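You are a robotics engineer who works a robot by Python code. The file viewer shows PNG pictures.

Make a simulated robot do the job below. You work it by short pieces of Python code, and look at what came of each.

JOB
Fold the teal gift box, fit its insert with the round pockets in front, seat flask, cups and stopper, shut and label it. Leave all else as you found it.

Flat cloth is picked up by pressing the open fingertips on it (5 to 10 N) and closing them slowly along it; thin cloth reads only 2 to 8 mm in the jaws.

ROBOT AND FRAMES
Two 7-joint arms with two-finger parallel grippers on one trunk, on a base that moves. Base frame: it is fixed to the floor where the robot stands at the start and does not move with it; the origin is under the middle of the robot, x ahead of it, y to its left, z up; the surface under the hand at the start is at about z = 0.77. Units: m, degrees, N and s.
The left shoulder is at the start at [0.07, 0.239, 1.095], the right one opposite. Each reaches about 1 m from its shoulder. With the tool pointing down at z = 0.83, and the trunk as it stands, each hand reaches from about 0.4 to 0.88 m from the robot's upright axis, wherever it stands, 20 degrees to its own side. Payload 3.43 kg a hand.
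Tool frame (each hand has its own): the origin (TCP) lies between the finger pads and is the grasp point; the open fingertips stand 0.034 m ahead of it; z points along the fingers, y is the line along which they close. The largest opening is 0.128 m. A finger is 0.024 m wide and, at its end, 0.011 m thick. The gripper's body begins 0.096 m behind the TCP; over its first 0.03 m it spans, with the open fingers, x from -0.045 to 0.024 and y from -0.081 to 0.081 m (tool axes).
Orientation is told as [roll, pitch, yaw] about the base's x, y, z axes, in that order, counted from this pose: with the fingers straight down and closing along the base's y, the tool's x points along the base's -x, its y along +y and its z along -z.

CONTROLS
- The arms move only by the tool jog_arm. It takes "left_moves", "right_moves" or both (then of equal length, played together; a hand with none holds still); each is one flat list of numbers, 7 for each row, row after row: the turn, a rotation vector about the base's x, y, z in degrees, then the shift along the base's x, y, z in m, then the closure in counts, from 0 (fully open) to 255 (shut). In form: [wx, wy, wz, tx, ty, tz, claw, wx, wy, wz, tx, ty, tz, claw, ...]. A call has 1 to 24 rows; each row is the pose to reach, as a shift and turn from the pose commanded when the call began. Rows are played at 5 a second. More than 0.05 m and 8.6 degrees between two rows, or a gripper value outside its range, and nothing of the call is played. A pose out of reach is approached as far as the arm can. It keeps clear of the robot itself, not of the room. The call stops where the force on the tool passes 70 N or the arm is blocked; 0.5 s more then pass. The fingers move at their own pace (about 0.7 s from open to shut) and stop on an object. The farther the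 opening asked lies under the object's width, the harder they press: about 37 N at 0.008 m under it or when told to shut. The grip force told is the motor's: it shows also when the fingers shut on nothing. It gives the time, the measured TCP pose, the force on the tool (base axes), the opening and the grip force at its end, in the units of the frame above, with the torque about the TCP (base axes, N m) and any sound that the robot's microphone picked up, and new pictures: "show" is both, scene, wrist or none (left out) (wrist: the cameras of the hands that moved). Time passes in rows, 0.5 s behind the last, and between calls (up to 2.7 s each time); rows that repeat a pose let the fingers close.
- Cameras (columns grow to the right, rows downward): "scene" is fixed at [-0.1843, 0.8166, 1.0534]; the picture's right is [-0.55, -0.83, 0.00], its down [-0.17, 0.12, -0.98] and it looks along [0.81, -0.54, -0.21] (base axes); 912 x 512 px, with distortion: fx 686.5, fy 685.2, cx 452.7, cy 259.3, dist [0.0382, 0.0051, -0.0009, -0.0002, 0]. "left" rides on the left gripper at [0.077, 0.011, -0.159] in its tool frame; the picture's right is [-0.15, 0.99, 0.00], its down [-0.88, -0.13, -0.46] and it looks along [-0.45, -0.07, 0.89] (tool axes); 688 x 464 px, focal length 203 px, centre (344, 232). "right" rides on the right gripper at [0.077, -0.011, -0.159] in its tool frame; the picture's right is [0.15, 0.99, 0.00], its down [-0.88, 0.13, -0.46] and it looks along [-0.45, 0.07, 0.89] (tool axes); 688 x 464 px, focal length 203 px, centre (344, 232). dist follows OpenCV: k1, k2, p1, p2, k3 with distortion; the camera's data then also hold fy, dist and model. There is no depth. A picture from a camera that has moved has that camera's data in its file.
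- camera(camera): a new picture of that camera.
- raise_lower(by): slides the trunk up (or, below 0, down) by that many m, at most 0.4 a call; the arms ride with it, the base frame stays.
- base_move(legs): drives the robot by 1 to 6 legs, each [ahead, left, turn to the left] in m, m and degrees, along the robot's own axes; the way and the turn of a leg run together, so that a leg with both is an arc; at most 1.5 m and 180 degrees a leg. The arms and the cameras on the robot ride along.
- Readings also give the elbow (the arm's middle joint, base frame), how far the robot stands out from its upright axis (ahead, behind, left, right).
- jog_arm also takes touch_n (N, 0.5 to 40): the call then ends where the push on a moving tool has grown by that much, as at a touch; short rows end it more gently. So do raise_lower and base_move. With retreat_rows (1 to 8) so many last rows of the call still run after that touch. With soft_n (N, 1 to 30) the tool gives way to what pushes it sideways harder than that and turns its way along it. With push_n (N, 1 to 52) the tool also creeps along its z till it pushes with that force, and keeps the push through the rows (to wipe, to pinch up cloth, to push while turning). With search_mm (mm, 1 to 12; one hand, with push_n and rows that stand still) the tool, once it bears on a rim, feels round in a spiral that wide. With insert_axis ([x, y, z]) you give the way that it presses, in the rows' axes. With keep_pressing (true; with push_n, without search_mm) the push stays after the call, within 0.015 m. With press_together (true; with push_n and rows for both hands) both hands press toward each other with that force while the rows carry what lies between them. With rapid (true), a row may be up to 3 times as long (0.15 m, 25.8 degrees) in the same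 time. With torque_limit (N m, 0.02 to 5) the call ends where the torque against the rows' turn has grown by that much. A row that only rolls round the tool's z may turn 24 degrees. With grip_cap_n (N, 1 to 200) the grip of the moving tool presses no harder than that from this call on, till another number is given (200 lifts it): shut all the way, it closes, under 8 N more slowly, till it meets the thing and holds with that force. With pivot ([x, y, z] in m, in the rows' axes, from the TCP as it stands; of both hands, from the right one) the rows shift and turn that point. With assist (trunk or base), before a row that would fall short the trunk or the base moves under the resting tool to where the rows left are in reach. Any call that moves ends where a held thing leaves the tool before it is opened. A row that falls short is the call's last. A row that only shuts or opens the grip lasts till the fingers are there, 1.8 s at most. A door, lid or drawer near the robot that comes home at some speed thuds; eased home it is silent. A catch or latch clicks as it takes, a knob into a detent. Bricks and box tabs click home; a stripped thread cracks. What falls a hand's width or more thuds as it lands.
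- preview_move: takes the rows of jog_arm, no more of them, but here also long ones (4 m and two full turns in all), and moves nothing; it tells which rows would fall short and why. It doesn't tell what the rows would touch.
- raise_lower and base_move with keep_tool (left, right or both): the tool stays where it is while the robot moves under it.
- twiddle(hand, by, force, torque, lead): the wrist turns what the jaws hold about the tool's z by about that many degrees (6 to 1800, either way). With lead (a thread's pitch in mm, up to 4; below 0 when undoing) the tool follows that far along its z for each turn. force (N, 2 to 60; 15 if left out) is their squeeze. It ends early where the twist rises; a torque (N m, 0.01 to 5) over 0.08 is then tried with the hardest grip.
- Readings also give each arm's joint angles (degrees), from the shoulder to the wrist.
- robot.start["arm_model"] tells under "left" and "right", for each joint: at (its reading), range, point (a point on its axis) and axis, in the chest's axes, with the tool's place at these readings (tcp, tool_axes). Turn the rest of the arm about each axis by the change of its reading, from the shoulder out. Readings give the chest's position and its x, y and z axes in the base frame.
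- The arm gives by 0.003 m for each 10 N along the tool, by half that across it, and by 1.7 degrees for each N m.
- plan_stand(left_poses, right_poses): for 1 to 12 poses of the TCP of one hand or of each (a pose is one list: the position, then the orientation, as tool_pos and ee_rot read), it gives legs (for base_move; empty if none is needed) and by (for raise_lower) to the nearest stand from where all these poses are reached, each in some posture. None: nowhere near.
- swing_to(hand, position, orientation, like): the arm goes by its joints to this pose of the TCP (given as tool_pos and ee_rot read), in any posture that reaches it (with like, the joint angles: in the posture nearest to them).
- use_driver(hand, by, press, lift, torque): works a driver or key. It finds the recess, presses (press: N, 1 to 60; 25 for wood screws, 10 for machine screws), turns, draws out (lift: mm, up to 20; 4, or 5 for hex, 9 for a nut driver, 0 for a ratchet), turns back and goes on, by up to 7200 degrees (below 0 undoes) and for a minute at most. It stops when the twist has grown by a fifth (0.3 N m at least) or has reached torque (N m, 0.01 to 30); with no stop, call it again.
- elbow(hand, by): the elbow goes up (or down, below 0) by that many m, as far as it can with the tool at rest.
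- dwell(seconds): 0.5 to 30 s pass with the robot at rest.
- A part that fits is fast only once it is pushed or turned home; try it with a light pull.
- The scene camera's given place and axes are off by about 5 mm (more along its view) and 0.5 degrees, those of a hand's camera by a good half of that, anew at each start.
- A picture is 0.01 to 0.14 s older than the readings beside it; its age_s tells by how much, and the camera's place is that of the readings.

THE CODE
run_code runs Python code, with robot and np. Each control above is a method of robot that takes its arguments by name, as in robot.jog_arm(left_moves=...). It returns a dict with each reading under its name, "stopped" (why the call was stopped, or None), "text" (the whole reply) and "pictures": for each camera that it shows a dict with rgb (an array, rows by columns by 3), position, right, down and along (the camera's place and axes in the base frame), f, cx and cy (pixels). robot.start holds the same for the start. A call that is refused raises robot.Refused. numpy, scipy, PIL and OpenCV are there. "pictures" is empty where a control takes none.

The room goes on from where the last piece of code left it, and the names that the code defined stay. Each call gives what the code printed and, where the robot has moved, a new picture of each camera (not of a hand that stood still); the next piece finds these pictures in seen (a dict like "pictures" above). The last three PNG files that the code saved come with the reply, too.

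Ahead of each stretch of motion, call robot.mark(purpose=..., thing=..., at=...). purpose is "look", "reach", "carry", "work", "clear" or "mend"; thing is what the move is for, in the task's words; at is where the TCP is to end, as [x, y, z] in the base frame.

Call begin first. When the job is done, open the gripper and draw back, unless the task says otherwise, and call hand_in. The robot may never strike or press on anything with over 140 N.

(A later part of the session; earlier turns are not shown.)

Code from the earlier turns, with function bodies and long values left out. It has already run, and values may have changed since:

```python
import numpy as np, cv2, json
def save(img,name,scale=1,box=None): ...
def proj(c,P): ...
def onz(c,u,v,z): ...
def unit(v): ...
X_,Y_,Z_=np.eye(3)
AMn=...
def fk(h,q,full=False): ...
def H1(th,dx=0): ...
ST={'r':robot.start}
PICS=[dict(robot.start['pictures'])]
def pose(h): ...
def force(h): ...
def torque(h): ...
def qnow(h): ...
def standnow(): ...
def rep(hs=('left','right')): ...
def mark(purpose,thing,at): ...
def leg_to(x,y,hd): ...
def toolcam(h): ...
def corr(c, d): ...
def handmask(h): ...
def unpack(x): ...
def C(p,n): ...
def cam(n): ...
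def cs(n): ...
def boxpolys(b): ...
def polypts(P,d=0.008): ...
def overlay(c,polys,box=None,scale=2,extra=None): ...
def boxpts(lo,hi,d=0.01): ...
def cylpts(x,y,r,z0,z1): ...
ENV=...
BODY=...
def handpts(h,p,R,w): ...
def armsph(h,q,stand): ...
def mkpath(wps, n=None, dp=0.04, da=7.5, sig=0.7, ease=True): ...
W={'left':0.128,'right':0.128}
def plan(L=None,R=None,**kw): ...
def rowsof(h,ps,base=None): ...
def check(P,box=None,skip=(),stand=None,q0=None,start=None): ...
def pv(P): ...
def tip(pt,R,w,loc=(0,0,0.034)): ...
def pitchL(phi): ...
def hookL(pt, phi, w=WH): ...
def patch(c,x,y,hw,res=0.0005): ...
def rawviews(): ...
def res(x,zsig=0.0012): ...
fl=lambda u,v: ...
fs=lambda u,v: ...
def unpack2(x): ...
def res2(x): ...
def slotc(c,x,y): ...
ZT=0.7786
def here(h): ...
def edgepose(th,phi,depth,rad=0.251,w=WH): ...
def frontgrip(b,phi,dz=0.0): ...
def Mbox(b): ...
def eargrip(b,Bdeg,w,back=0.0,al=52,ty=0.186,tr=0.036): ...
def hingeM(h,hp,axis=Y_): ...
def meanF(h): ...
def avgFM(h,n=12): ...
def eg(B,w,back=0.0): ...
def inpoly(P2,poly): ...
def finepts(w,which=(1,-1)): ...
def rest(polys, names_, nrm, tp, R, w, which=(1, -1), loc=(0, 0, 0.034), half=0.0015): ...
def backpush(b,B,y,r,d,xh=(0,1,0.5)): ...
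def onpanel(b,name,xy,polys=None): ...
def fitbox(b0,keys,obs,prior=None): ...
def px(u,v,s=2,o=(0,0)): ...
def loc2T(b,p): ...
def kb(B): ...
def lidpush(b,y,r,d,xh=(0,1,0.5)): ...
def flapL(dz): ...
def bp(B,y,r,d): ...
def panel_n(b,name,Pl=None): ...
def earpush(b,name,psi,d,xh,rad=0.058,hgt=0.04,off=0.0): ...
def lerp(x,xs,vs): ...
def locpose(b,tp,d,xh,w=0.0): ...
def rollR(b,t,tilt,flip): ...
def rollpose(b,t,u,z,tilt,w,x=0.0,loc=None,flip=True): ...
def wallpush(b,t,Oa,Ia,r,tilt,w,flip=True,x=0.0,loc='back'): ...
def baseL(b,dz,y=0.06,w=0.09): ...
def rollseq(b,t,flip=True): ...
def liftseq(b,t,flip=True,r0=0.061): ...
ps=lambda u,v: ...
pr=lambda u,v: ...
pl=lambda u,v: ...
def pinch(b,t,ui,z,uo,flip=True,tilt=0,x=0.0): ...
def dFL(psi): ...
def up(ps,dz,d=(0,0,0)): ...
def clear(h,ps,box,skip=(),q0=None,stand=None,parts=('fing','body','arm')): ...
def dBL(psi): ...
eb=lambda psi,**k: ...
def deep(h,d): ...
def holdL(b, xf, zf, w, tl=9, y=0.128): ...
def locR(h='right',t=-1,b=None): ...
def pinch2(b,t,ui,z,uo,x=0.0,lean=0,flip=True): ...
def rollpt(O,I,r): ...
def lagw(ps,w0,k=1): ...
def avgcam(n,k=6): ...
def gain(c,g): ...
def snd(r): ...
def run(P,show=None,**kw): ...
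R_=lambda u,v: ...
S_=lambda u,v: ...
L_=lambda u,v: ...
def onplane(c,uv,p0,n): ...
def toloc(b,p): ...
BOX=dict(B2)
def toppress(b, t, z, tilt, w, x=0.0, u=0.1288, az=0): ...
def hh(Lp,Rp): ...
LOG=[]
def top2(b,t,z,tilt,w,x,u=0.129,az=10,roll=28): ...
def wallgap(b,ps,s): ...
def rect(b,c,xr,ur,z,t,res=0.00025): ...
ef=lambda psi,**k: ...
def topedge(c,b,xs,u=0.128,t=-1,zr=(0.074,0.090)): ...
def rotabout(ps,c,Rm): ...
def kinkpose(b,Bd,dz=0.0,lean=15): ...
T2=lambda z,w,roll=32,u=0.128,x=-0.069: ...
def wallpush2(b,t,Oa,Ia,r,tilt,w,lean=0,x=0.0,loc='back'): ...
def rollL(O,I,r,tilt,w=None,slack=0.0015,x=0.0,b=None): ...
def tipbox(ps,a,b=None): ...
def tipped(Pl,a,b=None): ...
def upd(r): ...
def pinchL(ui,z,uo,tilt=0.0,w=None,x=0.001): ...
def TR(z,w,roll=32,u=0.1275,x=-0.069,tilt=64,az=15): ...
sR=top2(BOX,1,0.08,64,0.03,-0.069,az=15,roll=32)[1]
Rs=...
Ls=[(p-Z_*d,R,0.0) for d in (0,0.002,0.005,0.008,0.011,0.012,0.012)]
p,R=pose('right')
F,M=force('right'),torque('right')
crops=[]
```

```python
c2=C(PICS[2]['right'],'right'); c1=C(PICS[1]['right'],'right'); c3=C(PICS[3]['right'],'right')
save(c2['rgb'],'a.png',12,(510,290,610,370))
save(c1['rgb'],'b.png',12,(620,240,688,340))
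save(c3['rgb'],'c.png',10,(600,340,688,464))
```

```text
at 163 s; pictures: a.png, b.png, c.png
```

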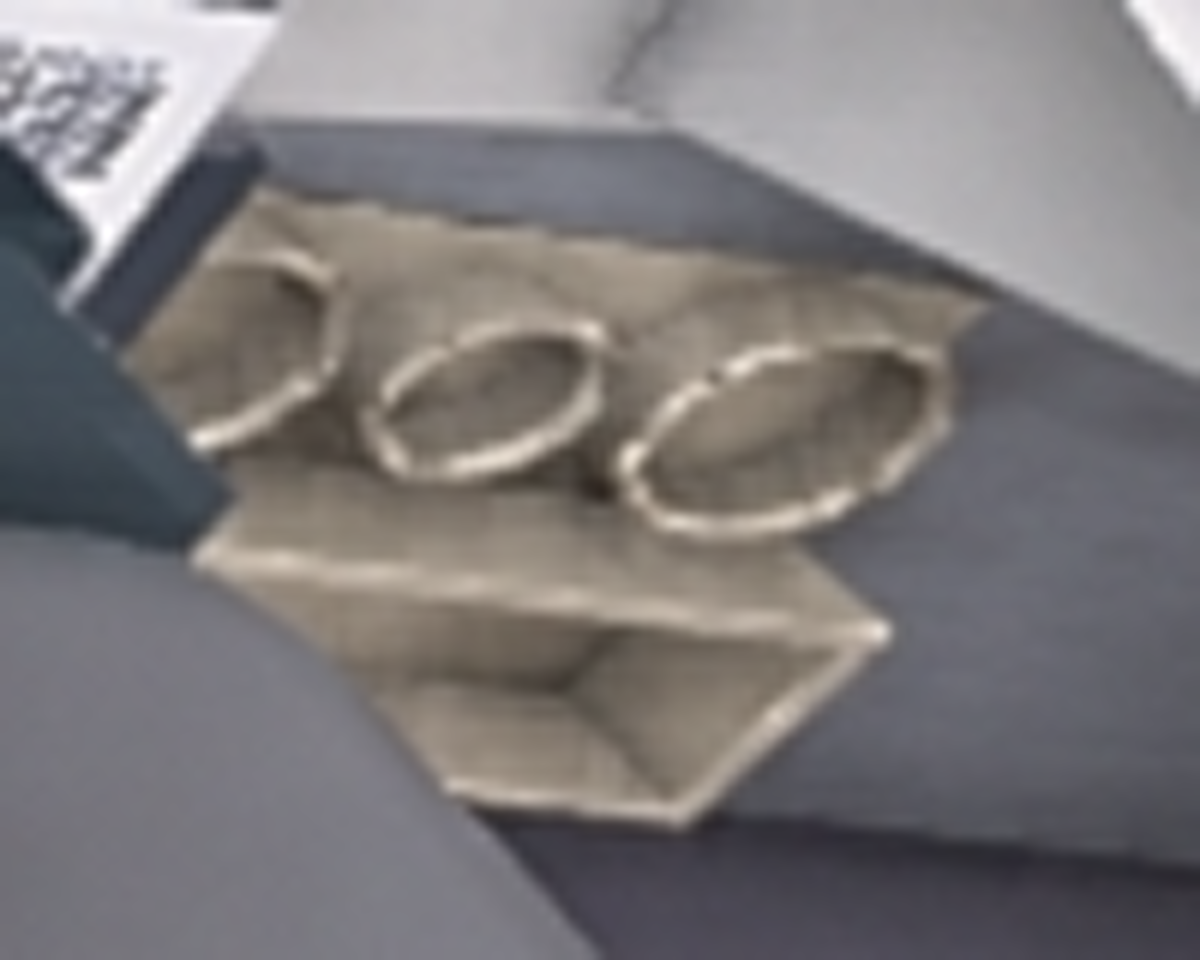

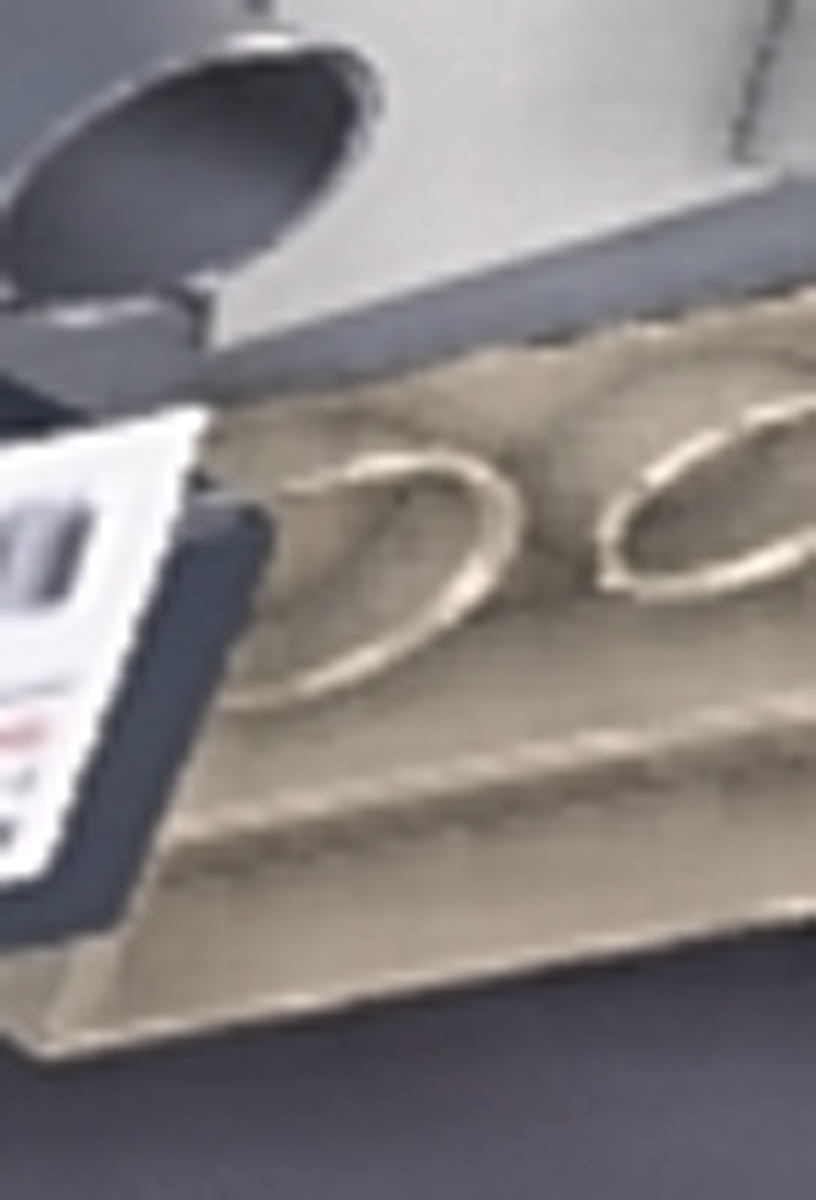

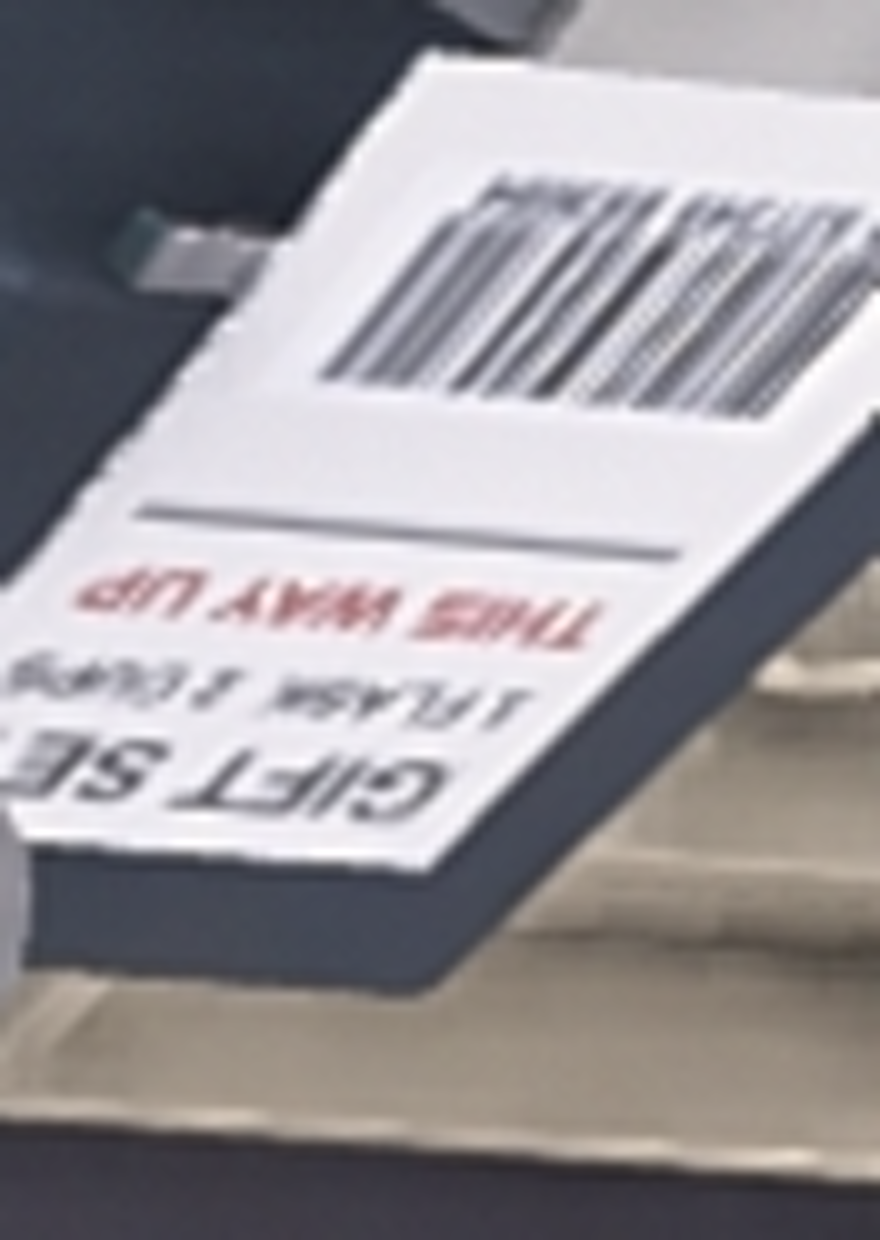

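```python
import inspect
rep(['left','right'])
s=cam('scene'); l=cam('left'); r_=cam('right')
save(s['rgb'],'s.png',1.5); save(l['rgb'],'l.png',1.5); save(r_['rgb'],'r.png',1.5)
```

```text
t 162.5 stopped: None [('heard', 'click, click')]
  l p [-0.0514  0.0403  0.8196] z [ 0.112  0.005 -0.994] x [ 0.993 -0.048  0.111] F [ 1.7 -0.7  8.8] M [-0.37  0.03 -0.02] w 0.0094 g 8.4 q [  78.    7.  -96.   96. -109.   84.   87.]
  r p [-0.1477  0.0173  0.8744] z [ 0.291  0.88  -0.375] x [-0.437  0.471  0.766] F [-9.1 -4.2 47. ] M [ 1.03 -1.03  0.09] w 0.0243 g 8.1 q [  48.   62.  -84.  131. -128.   12.  -32.]
at 163 s; pictures: s.png, l.png, r.png
```

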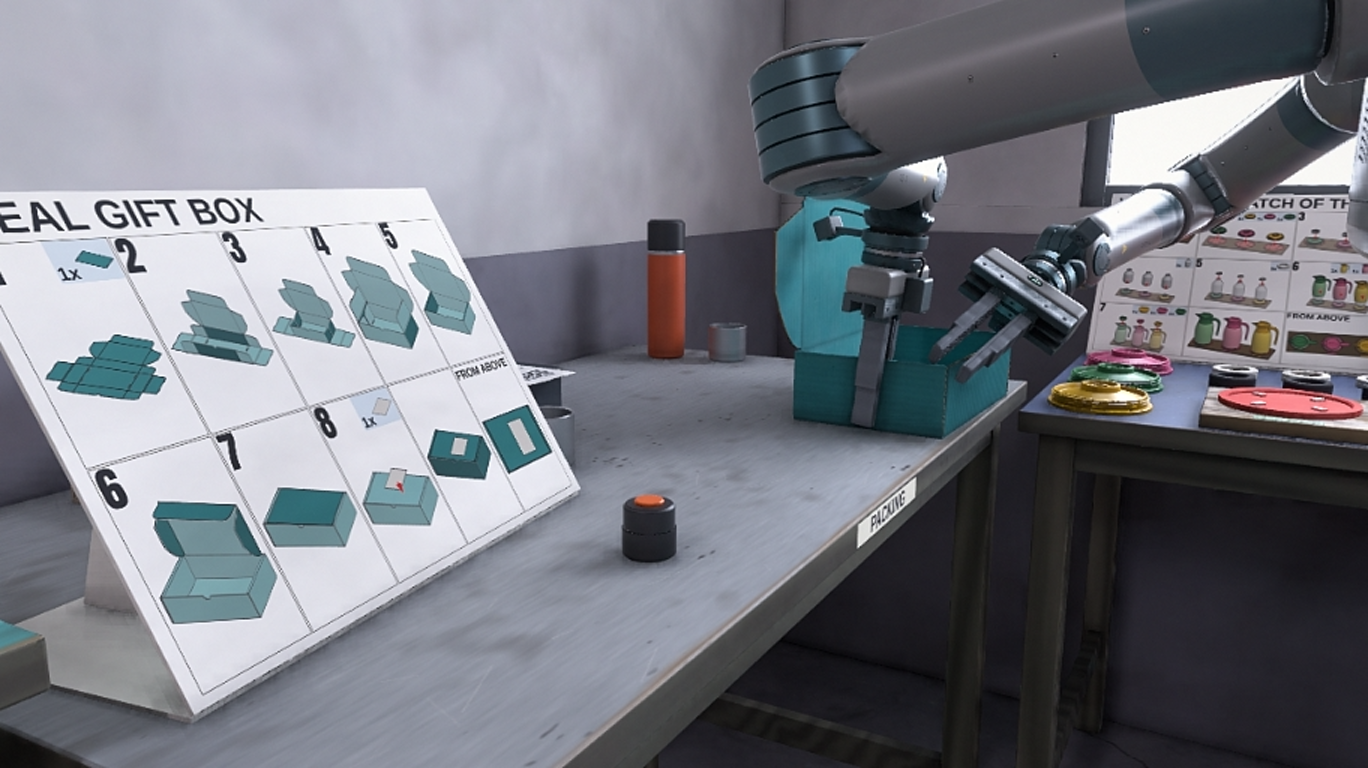

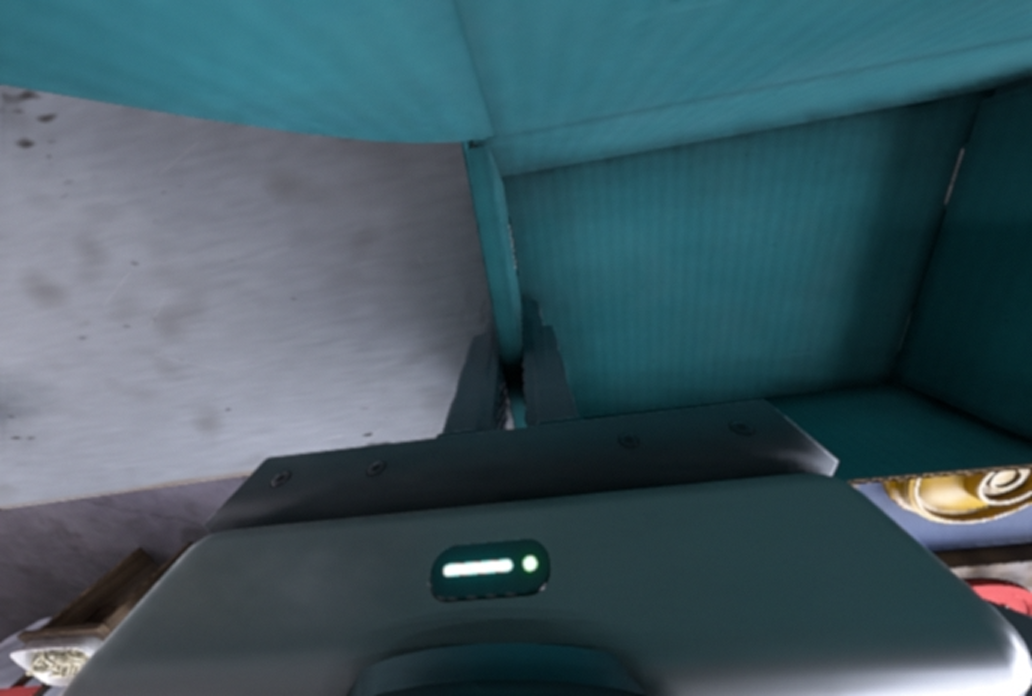

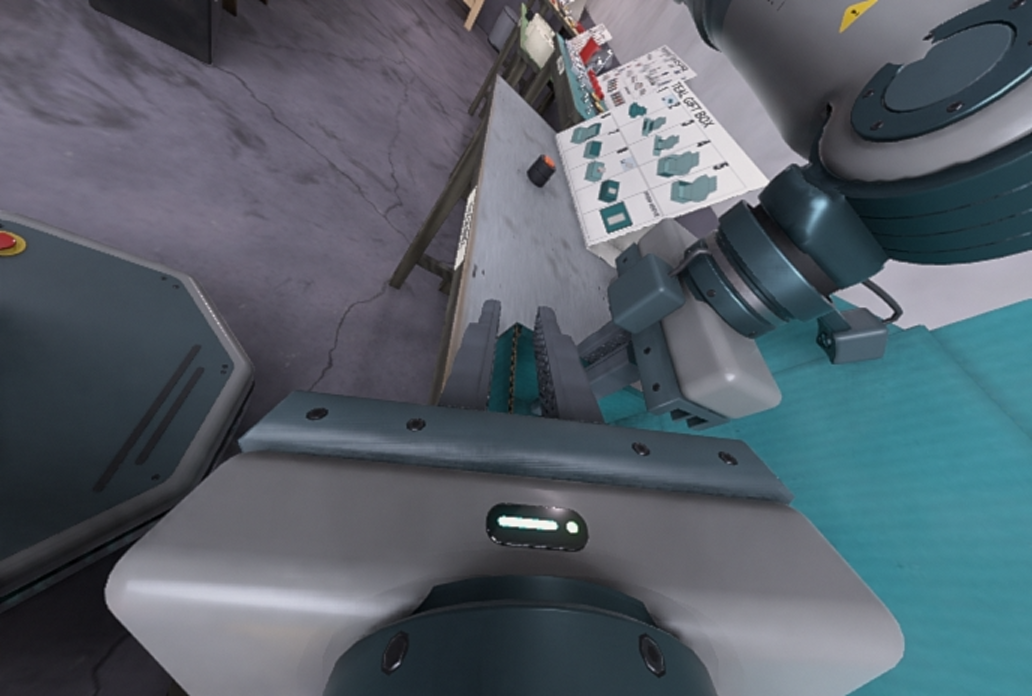

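```python
import types
names=[k for k,v in globals().items() if isinstance(v,types.FunctionType)]
print(len(PICS), [list(p.keys()) for p in PICS[:6]])
for i,c in enumerate([c1,c2,c3]):
    print({k:(np.round(v,3) if k!='rgb' and not isinstance(v,(str,dict)) and v is not None else '') for k,v in c.items()})
    save(c['rgb'],f'c{i}.png',2)
```

```text
6 [['scene', 'right', 'left'], ['left', 'right'], ['scene', 'right', 'left'], ['right', 'left'], ['right'], ['left', 'right']]
{'position': array([-0.242, -0.14 ,  1.182]), 'right': array([ 0.336,  0.942, -0.002]), 'down': array([ 0.838, -0.298,  0.456]), 'along': array([ 0.429, -0.155, -0.89 ]), 'f': np.float64(204.097), 'cx': np.float64(344.0), 'cy': np.float64(232.0), 'age_s': np.float64(0.022), 'rgb': ''}
{'position': array([-0.041, -0.122,  1.183]), 'right': array([-0.158,  0.987,  0.001]), 'down': array([0.878, 0.14 , 0.458]), 'along': array([ 0.452,  0.073, -0.889]), 'f': np.float64(204.097), 'cx': np.float64(344.0), 'cy': np.float64(232.0), 'age_s': np.float64(0.028), 'rgb': ''}
{'position': array([ 0.073, -0.062,  0.998]), 'right': array([-0.135,  0.991,  0.02 ]), 'down': array([0.935, 0.121, 0.335]), 'along': array([ 0.329,  0.064, -0.942]), 'f': np.float64(204.097), 'cx': np.float64(344.0), 'cy': np.float64(232.0), 'age_s': np.float64(0.037), 'rgb': ''}
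at 163 s; pictures: c0.png, c1.png, c2.png
```

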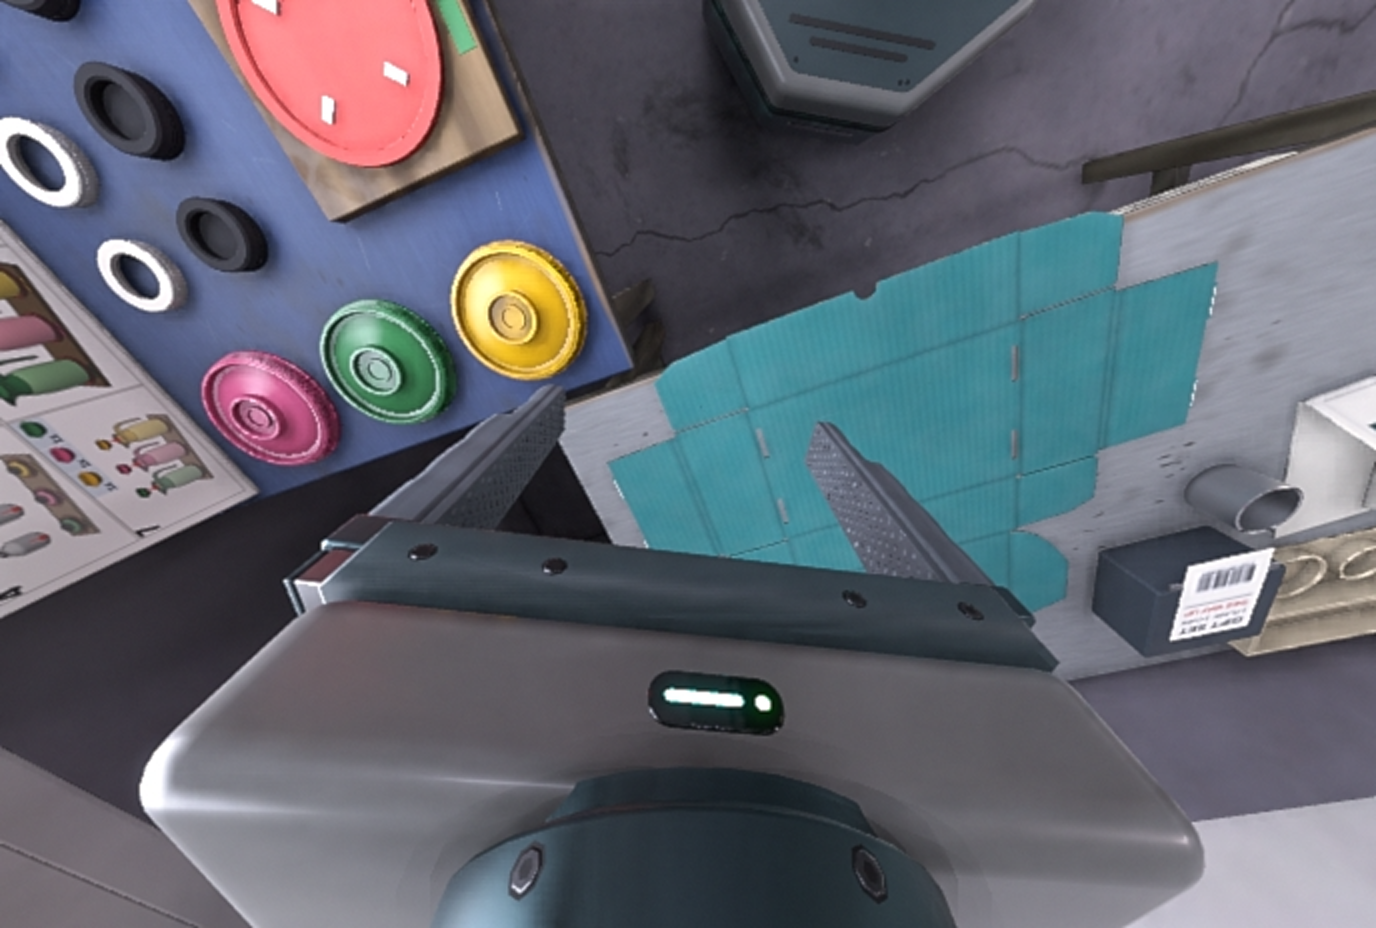

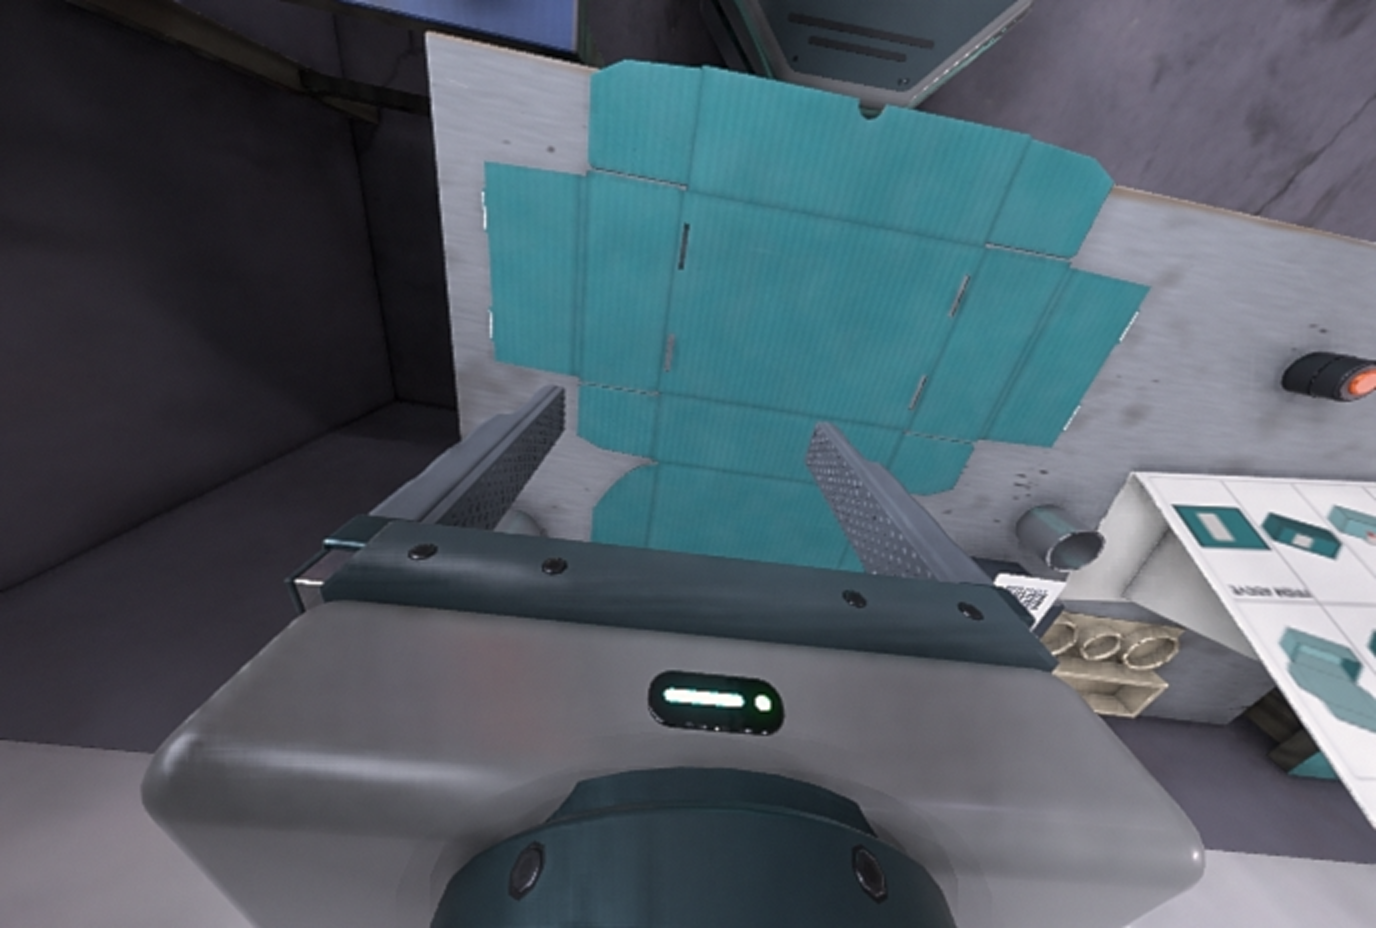

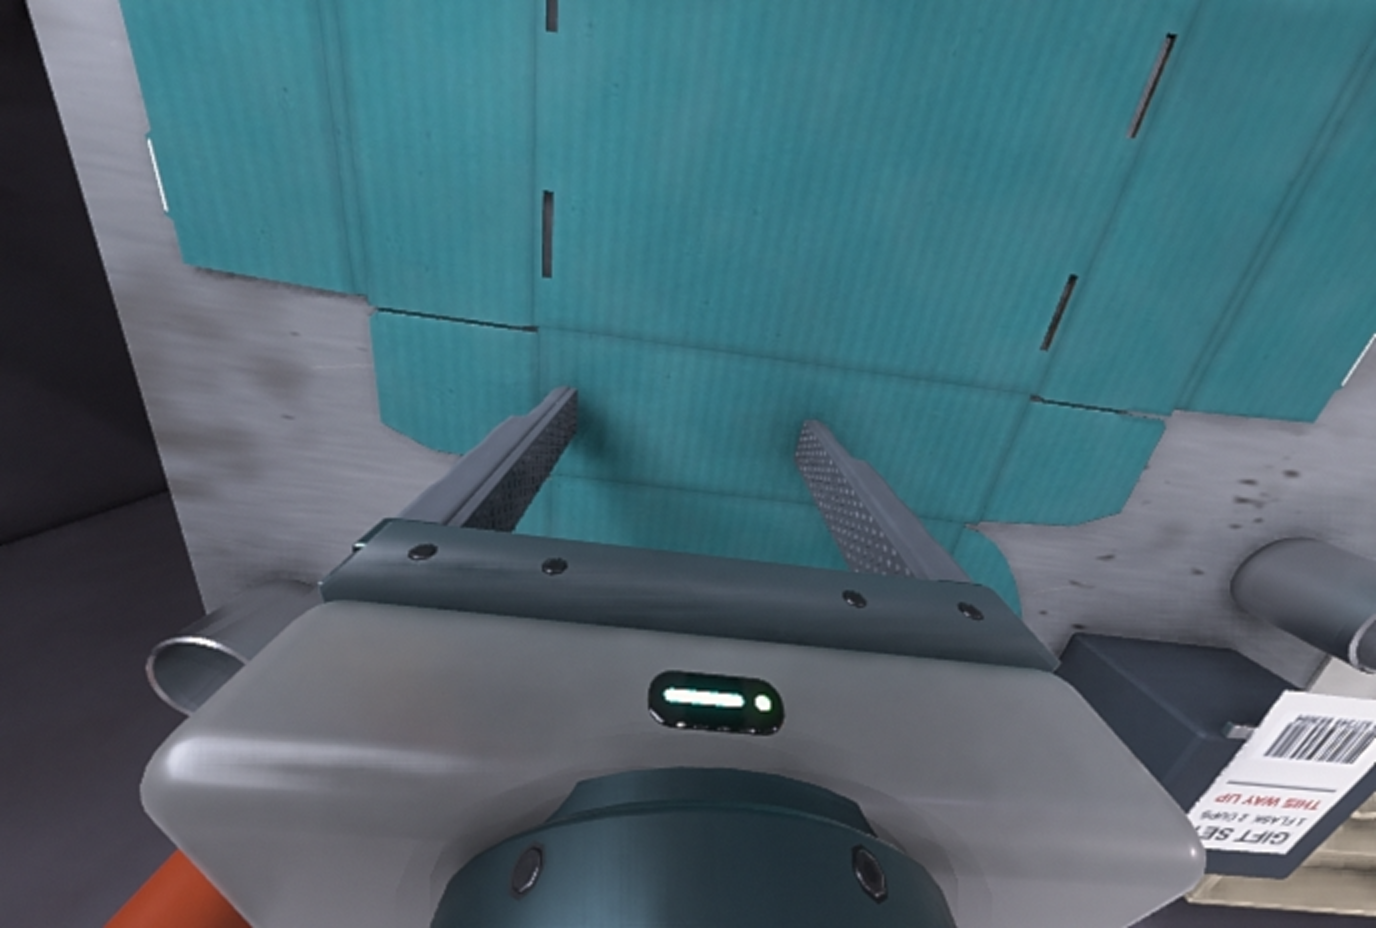

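```python
print(BODY.min(0),BODY.max(0))
for h in AMn: print(h, np.round(AMn[h]['pt'],3), AMn[h]['rg'], AMn[h]['tcp'])
print(standnow())
```

```text
[-0.045 -0.085 -0.175] [ 0.035  0.085 -0.096]
left [[0.065 0.163 0.001]
 [0.065 0.239 0.001]
 [0.157 0.329 0.001]
 [0.393 0.517 0.013]
 [0.461 0.437 0.053]
 [0.543 0.237 0.13 ]
 [0.544 0.237 0.075]] [[ -66.  170.]
 [ -23.  147.]
 [-147.  147.]
 [   2.  144.]
 [-164.  164.]
 [-115.  115.]
 [-172.  172.]] [ 0.5449  0.2372 -0.1063]
right [[ 0.065 -0.163  0.001]
 [ 0.065 -0.24   0.001]
 [ 0.166 -0.318 -0.016]
 [ 0.422 -0.476 -0.043]
 [ 0.504 -0.407 -0.01 ]
 [ 0.621 -0.225  0.065]
 [ 0.622 -0.225  0.01 ]] [[ -66.  170.]
 [ -23.  147.]
 [-147.  147.]
 [   2.  144.]
 [-164.  164.]
 [-115.  115.]
 [-172.  172.]] [ 0.6233 -0.2252 -0.171 ]
(np.float64(-0.5976280956145112), np.float64(0.10206854067573698), np.float64(1.4600000000000009), np.float64(1.1915))
at 163 s; pictures: none, as the robot has not moved
```

```python
save(c1['rgb'],'a.png',8,(590,250,688,345)); save(c2['rgb'],'b.png',8,(505,285,625,375))
print(ST['r'].keys())
```

```text
dict_keys(['stopped', 'text', 'time_s', 'left_tool_pos', 'left_ee_rot', 'left_wrist_force', 'left_wrist_torque', 'left_gripper_width', 'left_grasp_force', 'left_joint angles', 'left_elbow', 'right_tool_pos', 'right_ee_rot', 'right_wrist_force', 'right_wrist_torque', 'right_gripper_width', 'right_grasp_force', 'right_joint angles', 'right_elbow', 'trunk travel left (down, up)', 'robot x, y, heading', 'stands out', 'chest position', 'chest axes', 'pictures', 'arm_model', "left joints allow a turn about the tool's z of", "right joints allow a turn about the tool's z of", 'stopped in row 4 (right hand)', 'left_mean force', 'right_mean force', 'right_still pressing with', 'left_still pressing with',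 'stopped in row 5 (right hand)', 'heard'])
at 163 s; pictures: a.png, b.png
```

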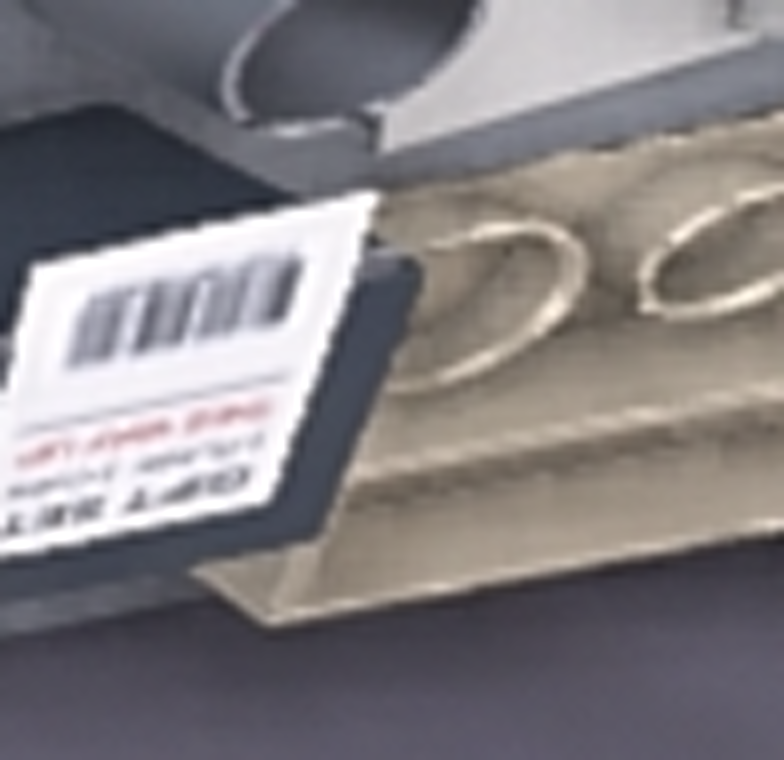

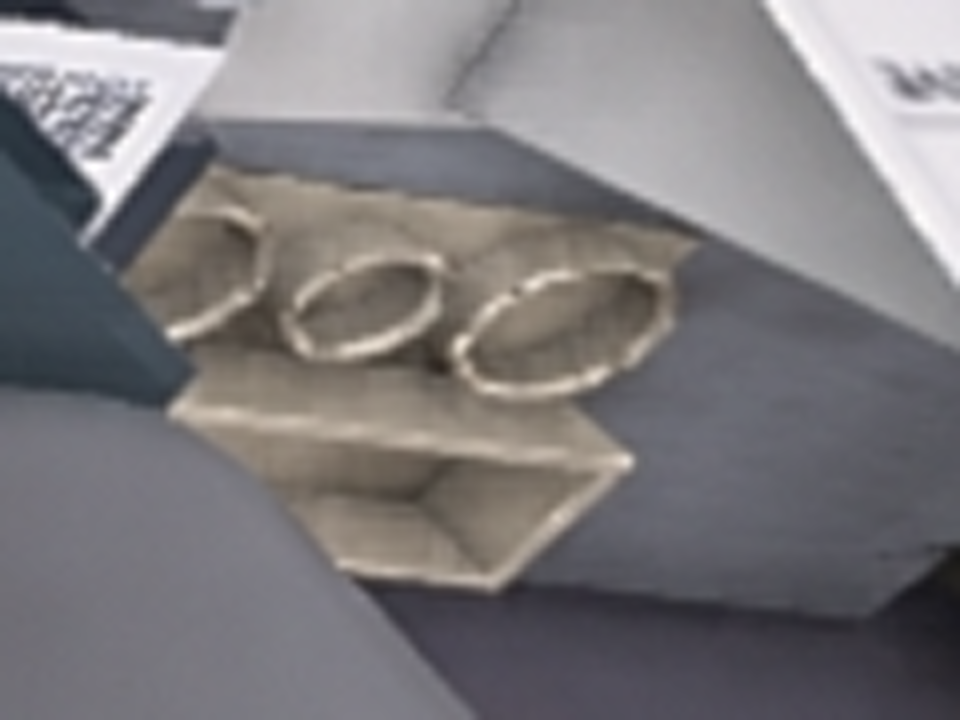

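```python
A=lambda u,v:px(u,v,8,(590,250)); Bq=lambda u,v:px(u,v,8,(505,285))
print(A(0,0))
print('FL',onz(c2,*Bq(700,243),ZT+0.002),'FR',onz(c2,*Bq(215,170),ZT+0.002))
pb=onz(c2,*Bq(417,503),ZT+0.003); print('floor back-left',pb)
for z in (0.81,0.82,0.83,0.84,0.85):
    print(z,'BLtop',onz(c2,*Bq(495,586),z).round(3),'FLtop',onz(c2,*Bq(632,460),z).round(3),'BRtop c1',onz(c1,*A(270,626),z).round(3), 'ringL',onz(c2,*Bq(565,332),z).round(3),'ringM',onz(c2,*Bq(364,308),z).round(3))
print('c1 BR bottom',onz(c1,*A(190,570),ZT))
print('c1 front edge',onz(c1,*A(380,195),ZT+.002),onz(c1,*A(780,115),ZT+.002))
print('card base',onz(c2,*Bq(200,120),ZT+.003),onz(c2,*Bq(490,125),ZT+.003),onz(c1,*A(385,150),ZT+.003),onz(c1,*A(755,38),ZT+.003))
print('wall',onz(c2,*Bq(530,585),ZT),onz(c2,*Bq(870,615),ZT))
for k in ENV: print(k,ENV[k].min(0).round(3),ENV[k].max(0).round(3))
```

```text
[589.5625 249.5625]
FL [0.3131 0.6405 0.7806] FR [0.3071 0.4519 0.7806]
floor back-left [0.4597 0.6317 0.7816]
0.81 BLtop [0.465 0.639 0.81 ] FLtop [0.39  0.639 0.81 ] BRtop c1 [0.462 0.405 0.81 ] ringL [0.333 0.57  0.81 ] ringM [0.333 0.496 0.81 ]
0.82 BLtop [0.451 0.618 0.82 ] FLtop [0.378 0.618 0.82 ] BRtop c1 [0.443 0.39  0.82 ] ringL [0.323 0.551 0.82 ] ringM [0.323 0.479 0.82 ]
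0.83 BLtop [0.438 0.598 0.83 ] FLtop [0.367 0.598 0.83 ] BRtop c1 [0.424 0.376 0.83 ] ringL [0.313 0.533 0.83 ] ringM [0.313 0.463 0.83 ]
0.84 BLtop [0.424 0.578 0.84 ] FLtop [0.355 0.578 0.84 ] BRtop c1 [0.405 0.361 0.84 ] ringL [0.303 0.514 0.84 ] ringM [0.303 0.446 0.84 ]
0.85 BLtop [0.411 0.557 0.85 ] FLtop [0.344 0.557 0.85 ] BRtop c1 [0.386 0.346 0.85 ] ringL [0.293 0.496 0.85 ] ringM [0.293 0.429 0.85 ]
c1 BR bottom [0.4775 0.4168 0.7786]
c1 front edge [0.3028 0.4306 0.7806] [0.3078 0.5346 0.7806]
card base [0.2858 0.4323 0.7816] [0.2727 0.5294 0.7816] [0.2821 0.4258 0.7816] [0.2712 0.5156 0.7816]
wall [0.5048 0.7164 0.7786] [0.5013 0.8694 0.7786]
card [0.058 0.4   0.778] [0.245 0.835 1.051]
disp [0.205 0.225 0.778] [0.34  0.345 0.859]
cupL [0.143 0.309 0.778] [0.201 0.367 0.841]
cupR [ 0.254 -0.307  0.778] [ 0.312 -0.249  0.841]
flask [ 0.346 -0.288  0.778] [ 0.41  -0.224  1.006]
stop [-0.054  0.479  0.778] [-0.012  0.521  0.826]
wall [ 0.485 -0.6    0.706] [0.49  0.9   1.406]
blue [-0.9   -0.8    0.706] [-0.165 -0.235  0.786]
card2 [-0.7  -0.82  0.76] [-0.17 -0.7   1.04]
at 163 s; pictures: none, as the robot has not moved
```

```python
print(LOG[-1])
print(len(LOG))
import re
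def swivel(h,q):
    p,R,P,_=fk(h,q,True); S,E,Wr=P[1],P[3],P[5]; a=unit(Wr-S); e=(E-S)-a*((E-S)@a)
    upv=unit(Z_-a*a[2]); out=np.cross(upv,a)*(1 if h=='left' else -1)
    return np.degrees(np.arctan2(e@upv,e@out)),np.linalg.norm(Wr-S),np.linalg.norm(e)
for h in W: print(h,swivel(h,qnow(h)))
```

```text
time_s: 162.5
left_tool_pos: [0.6353, 0.0126, 0.8196]
left_ee_rot: [-0.6, 6.4, -155.0]
left_wrist_force: [1.8, 0.2, 8.8]
left_wrist_torque: [-0.34, -0.14, -0.02]
left_gripper_width: 0.0094
left_grasp_force: 8.4
left_joint angles: [77.7, 7.2, -96.0, 96.2, -109.4, 84.1, 87.3]
left_elbow: [0.4253, 0.2772, 1.0961]
right_tool_pos: [0.5608, -0.0526, 0.8744]
right_ee_rot: [54.3, 50.0, -19.4]
right_wrist_force: [-6.1, -8.0, 47.0]
right_wrist_torque: [1.39, -0.43, 0.09]
right_gripper_width: 0.0243
right_grasp_force: 8.1
right_joint angles: [48.2, 61.7, -83.7, 130.9, -127.6, 12.2, -31.6]
right_elbow: [0.6268, -0.5932, 1.0425]
left joints allow a turn about the tool's z of: [260.0, -100.0]
right joints allow a turn about the tool's z of: [240.0, -180.0]
trunk travel left (down, up): [-0.671, 0.269]
robot x, y, heading: [0.1248, -0.1874, 29.2]
stands out: [0.623, 0.299, 0.318, 0.673]
chest position: [0.1231, -0.187, 1.1915]
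chest axes: [[0.8764, 0.4816, 0.0014], [-0.4816, 0.8764, 0.0014], [-0.0005, -0.0019, 1.0]]
heard: click, click
44
left (np.float64(-2.3311746701943306), np.float64(0.5635639062597222), np.float64(0.25726923323824447))
right (np.float64(3.4760388534621582), np.float64(0.3863239926763574), np.float64(0.3222790081450746))
at 163 s; pictures: none, as the robot has not moved
```

```python
for t in LOG:
    o=[]
    for h in W:
        m=re.search(h+r'_joint angles: \[(.*?)\]',t)
        if m:
            q=np.array(eval('['+m.group(1)+']')); s=swivel(h,q); o.append('%s sw %4.0f d %.2f %s'%(h[0],s[0],s[1],q.round(0).astype(int)))
    print(' | '.join(o))
print(robot.start['text'][:1500])
```

```text
l sw  -26 d 0.51 [  54    5  -87  107 -159   39   36] | r sw   -0 d 0.46 [  69   60  -84  117 -109   82   61]
l sw  -26 d 0.51 [  54    5  -87  107 -159   39   36] | r sw   -0 d 0.46 [  69   60  -84  117 -109   82   61]
l sw  -26 d 0.51 [  54    5  -87  107 -159   38   36] | r sw   -0 d 0.46 [  69   60  -84  117 -109   82   61]
l sw  -26 d 0.51 [  54    5  -87  107 -159   38   36] | r sw   -0 d 0.46 [  69   60  -84  117 -109   82   61]
l sw  -24 d 0.51 [  55    5  -90  108 -158   38    4] | r sw   -0 d 0.46 [  69   60  -84  117 -109   82   61]
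l sw  -24 d 0.51 [  55    5  -90  108 -158   38    4] | r sw   -0 d 0.46 [  69   60  -84  117 -109   82   61]
l sw  -23 d 0.51 [  56    5  -90  107 -156   37    3] | r sw   -0 d 0.46 [  69   60  -84  117 -109   82   61]
l sw  -23 d 0.51 [  56    5  -90  107 -156   37    3] | r sw   -0 d 0.46 [  69   60  -84  117 -109   82   61]
l sw  -23 d 0.51 [  56    5  -90  107 -156   37    3] | r sw   -0 d 0.46 [  69   60  -84  117 -109   82   61]
l sw  -23 d 0.51 [  56    5  -90  107 -156   37    3] | r sw   -0 d 0.46 [  69   60  -84  117 -109   82   61]
l sw   -5 d 0.38 [  68   39  -91  132 -124   56    4] | r sw   -0 d 0.46 [  69   60  -83  117 -109   82   61]
l sw   -5 d 0.38 [  68   39  -91  132 -124   56    4] | r sw   -0 d 0.46 [  69   60  -83  117 -109   82   61]
l sw   -3 d 0.52 [ 78  14 -94 106 -99  66  -2] | r sw   -0 d 0.46 [  69   60  -83  117 -110   82   61]
l sw   -3 d 0.52 [ 78  14 -94 106 -99  66  -2] | r sw   -0 d 0.46 [  69   60  -83  117 -110   82   61]
l sw   -3 d 0.52 [ 78  14 -94 106 -99  66  -2] | r sw   -0 d 0.46 [  69   60  -83  118 -110   83   62]
l sw   -3 d 0.52 [ 78  14 -94 106 -99  66  -2] | r sw   -0 d 0.46 [  69   60  -83  118 -110   83   62]
l sw    6 d 0.53 [  89    9  -99  102 -108   80    3] | r sw   -0 d 0.46 [  69   60  -83  118 -110   83   62]
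l sw    6 d 0.53 [  89    9  -99  102 -108   80    3] | r sw   -0 d 0.46 [  69   60  -83  118 -110   83   62]
l sw    6 d 0.53 [  88    9 -100  104 -111   80    5] | r sw   -0 d 0.46 [  69   60  -84  118 -110   82   62]
l sw    6 d 0.53 [  88    9 -100  104 -111   80    5] | r sw   -0 d 0.46 [  69   60  -84  118 -110   82   62]
l sw  -21 d 0.50 [  59    5  -92  109 -157   40    8] | r sw   -0 d 0.46 [  69   60  -84  118 -111   82   62]
l sw  -21 d 0.50 [  59    5  -92  109 -157   40    8] | r sw   -0 d 0.46 [  69   60  -84  118 -111   82   62]
l sw  -24 d 0.51 [  55    5  -90  107 -157   36    3] | r sw   -0 d 0.46 [  69   60  -84  117 -111   82   62]
l sw  -24 d 0.51 [  55    5  -90  107 -157   36    3] | r sw   -0 d 0.46 [  69   60  -84  117 -111   82   62]
l sw  -25 d 0.51 [  54    6  -89  107 -159   34    2] | r sw   -0 d 0.46 [  69   60  -84  117 -111   82   62]
l sw  -25 d 0.51 [  54    6  -89  107 -159   34    2] | r sw   -0 d 0.46 [  69   60  -84  117 -111   82   62]
l sw   -8 d 0.53 [ 60  48 -76 104 -82  58  41] | r sw    0 d 0.46 [  67   64  -81  116 -106   76   57]
l sw   -8 d 0.53 [ 60  48 -76 104 -82  58  41] | r sw    0 d 0.46 [  67   64  -81  116 -106   76   57]
l sw  -13 d 0.49 [  69   27  -81  111 -106   57   79] | r sw   -0 d 0.46 [  68   60  -83  117 -110   82   62]
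l sw  -13 d 0.49 [  69   27  -81  111 -106   57   79] | r sw   -0 d 0.46 [  68   60  -83  117 -110   82   62]
l sw   -3 d 0.55 [  80    8  -94   99 -106   86   88] | r sw   -0 d 0.46 [  68   60  -83  117 -110   82   62]
l sw   -3 d 0.55 [  80    8  -94   99 -106   86   88] | r sw   -0 d 0.46 [  68   60  -83  117 -110   82   62]
l sw   -2 d 0.56 [  79    7  -95   97 -108   85   88] | r sw   -0 d 0.46 [  68   60  -83  118 -110   82   62]
l sw   -2 d 0.56 [  79    7  -95   97 -108   85   88] | r sw   -0 d 0.46 [  68   60  -83  118 -110   82   62]
l sw   -2 d 0.56 [  79    7  -95   97 -108   85   88] | r sw   -0 d 0.46 [  68   60  -83  117 -110   82   62]
l sw   -2 d 0.56 [  79    7  -95   97 -108   85   88] | r sw   -0 d 0.46 [  68   60  -83  117 -110   82   62]
l sw   -2 d 0.56 [  79    7  -95   97 -108   85   88] | r sw   -0 d 0.46 [  68   60  -83  117 -110   82   62]
l sw   -2 d 0.56 [  79    7  -95   97 -108   85   88] | r sw   -0 d 0.46 [  68   60  -83  117 -110   82   62]
l sw   -2 d 0.56 [  79    7  -96   97 -108   85   88] | r sw   -0 d 0.46 [  68   60  -83  118 -111   82   62]
l sw   -2 d 0.56 [  79    7  -96   97 -108   85   88] | r sw   -0 d 0.46 [  68   60  -83  118 -111   82   62]
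l sw   -2 d 0.56 [  79    7  -96   97 -108   85   88] | r sw    2 d 0.37 [  50   62  -82  134 -127   19  -28]
l sw   -2 d 0.56 [  79    7  -96   97 -108   85   88] | r sw    2 d 0.37 [  50   62  -82  134 -127   19  -28]
l sw   -2 d 0.56 [  78    7  -96   96 -109   84   87] | r sw    3 d 0.39 [  48   62  -84  131 -128   12  -32]
l sw   -2 d 0.56 [  78    7  -96   96 -109   84   87] | r sw    3 d 0.39 [  48   62  -84  131 -128   12  -32]
time_s: 0.0
left_tool_pos: [0.5536, 0.2382, 0.9823]
left_ee_rot: [0.0, 0.1, -0.1]
left_wrist_force: [-0.6, -0.8, -0.5]
left_wrist_torque: [0.0, -0.02, 0.01]
left_gripper_width: 0.1279
left_grasp_force: 0.1
left_joint angles: [89.9, 44.3, -69.1, 110.6, -82.7, 109.4, -112.5]
left_elbow: [0.3992, 0.5195, 1.1075]
right_tool_pos: [0.6314, -0.2248, 0.918]
right_ee_rot: [0.0, 0.2, 0.0]
right_wrist_force: [0.2, 0.6, -0.3]
right_wrist_torque: [-0.01, -0.01, 0.02]
right_gripper_width: 0.128
right_grasp_force: 0.1
right_joint angles: [80.6, 37.3, -65.9, 97.0, -95.7, 109.0, -122.9]
right_elbow: [0.4238, -0.4759, 1.0531]
trunk travel left (down, up): [-0.575, 0.365]
robot x, y, heading: [0.0022, -0.0023, -0.1]
stands out: [0.686, 0.299, 0.597, 0.56]
chest position: [0.0042, 0.0002, 1.0951]
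chest axes: [[1.0, 0.0, -0.0044], [0.0, 1.0, -0.0001], [0.0044, 0.0001, 1.0]]
at 163 s; pictures: none, as the robot has not moved
```

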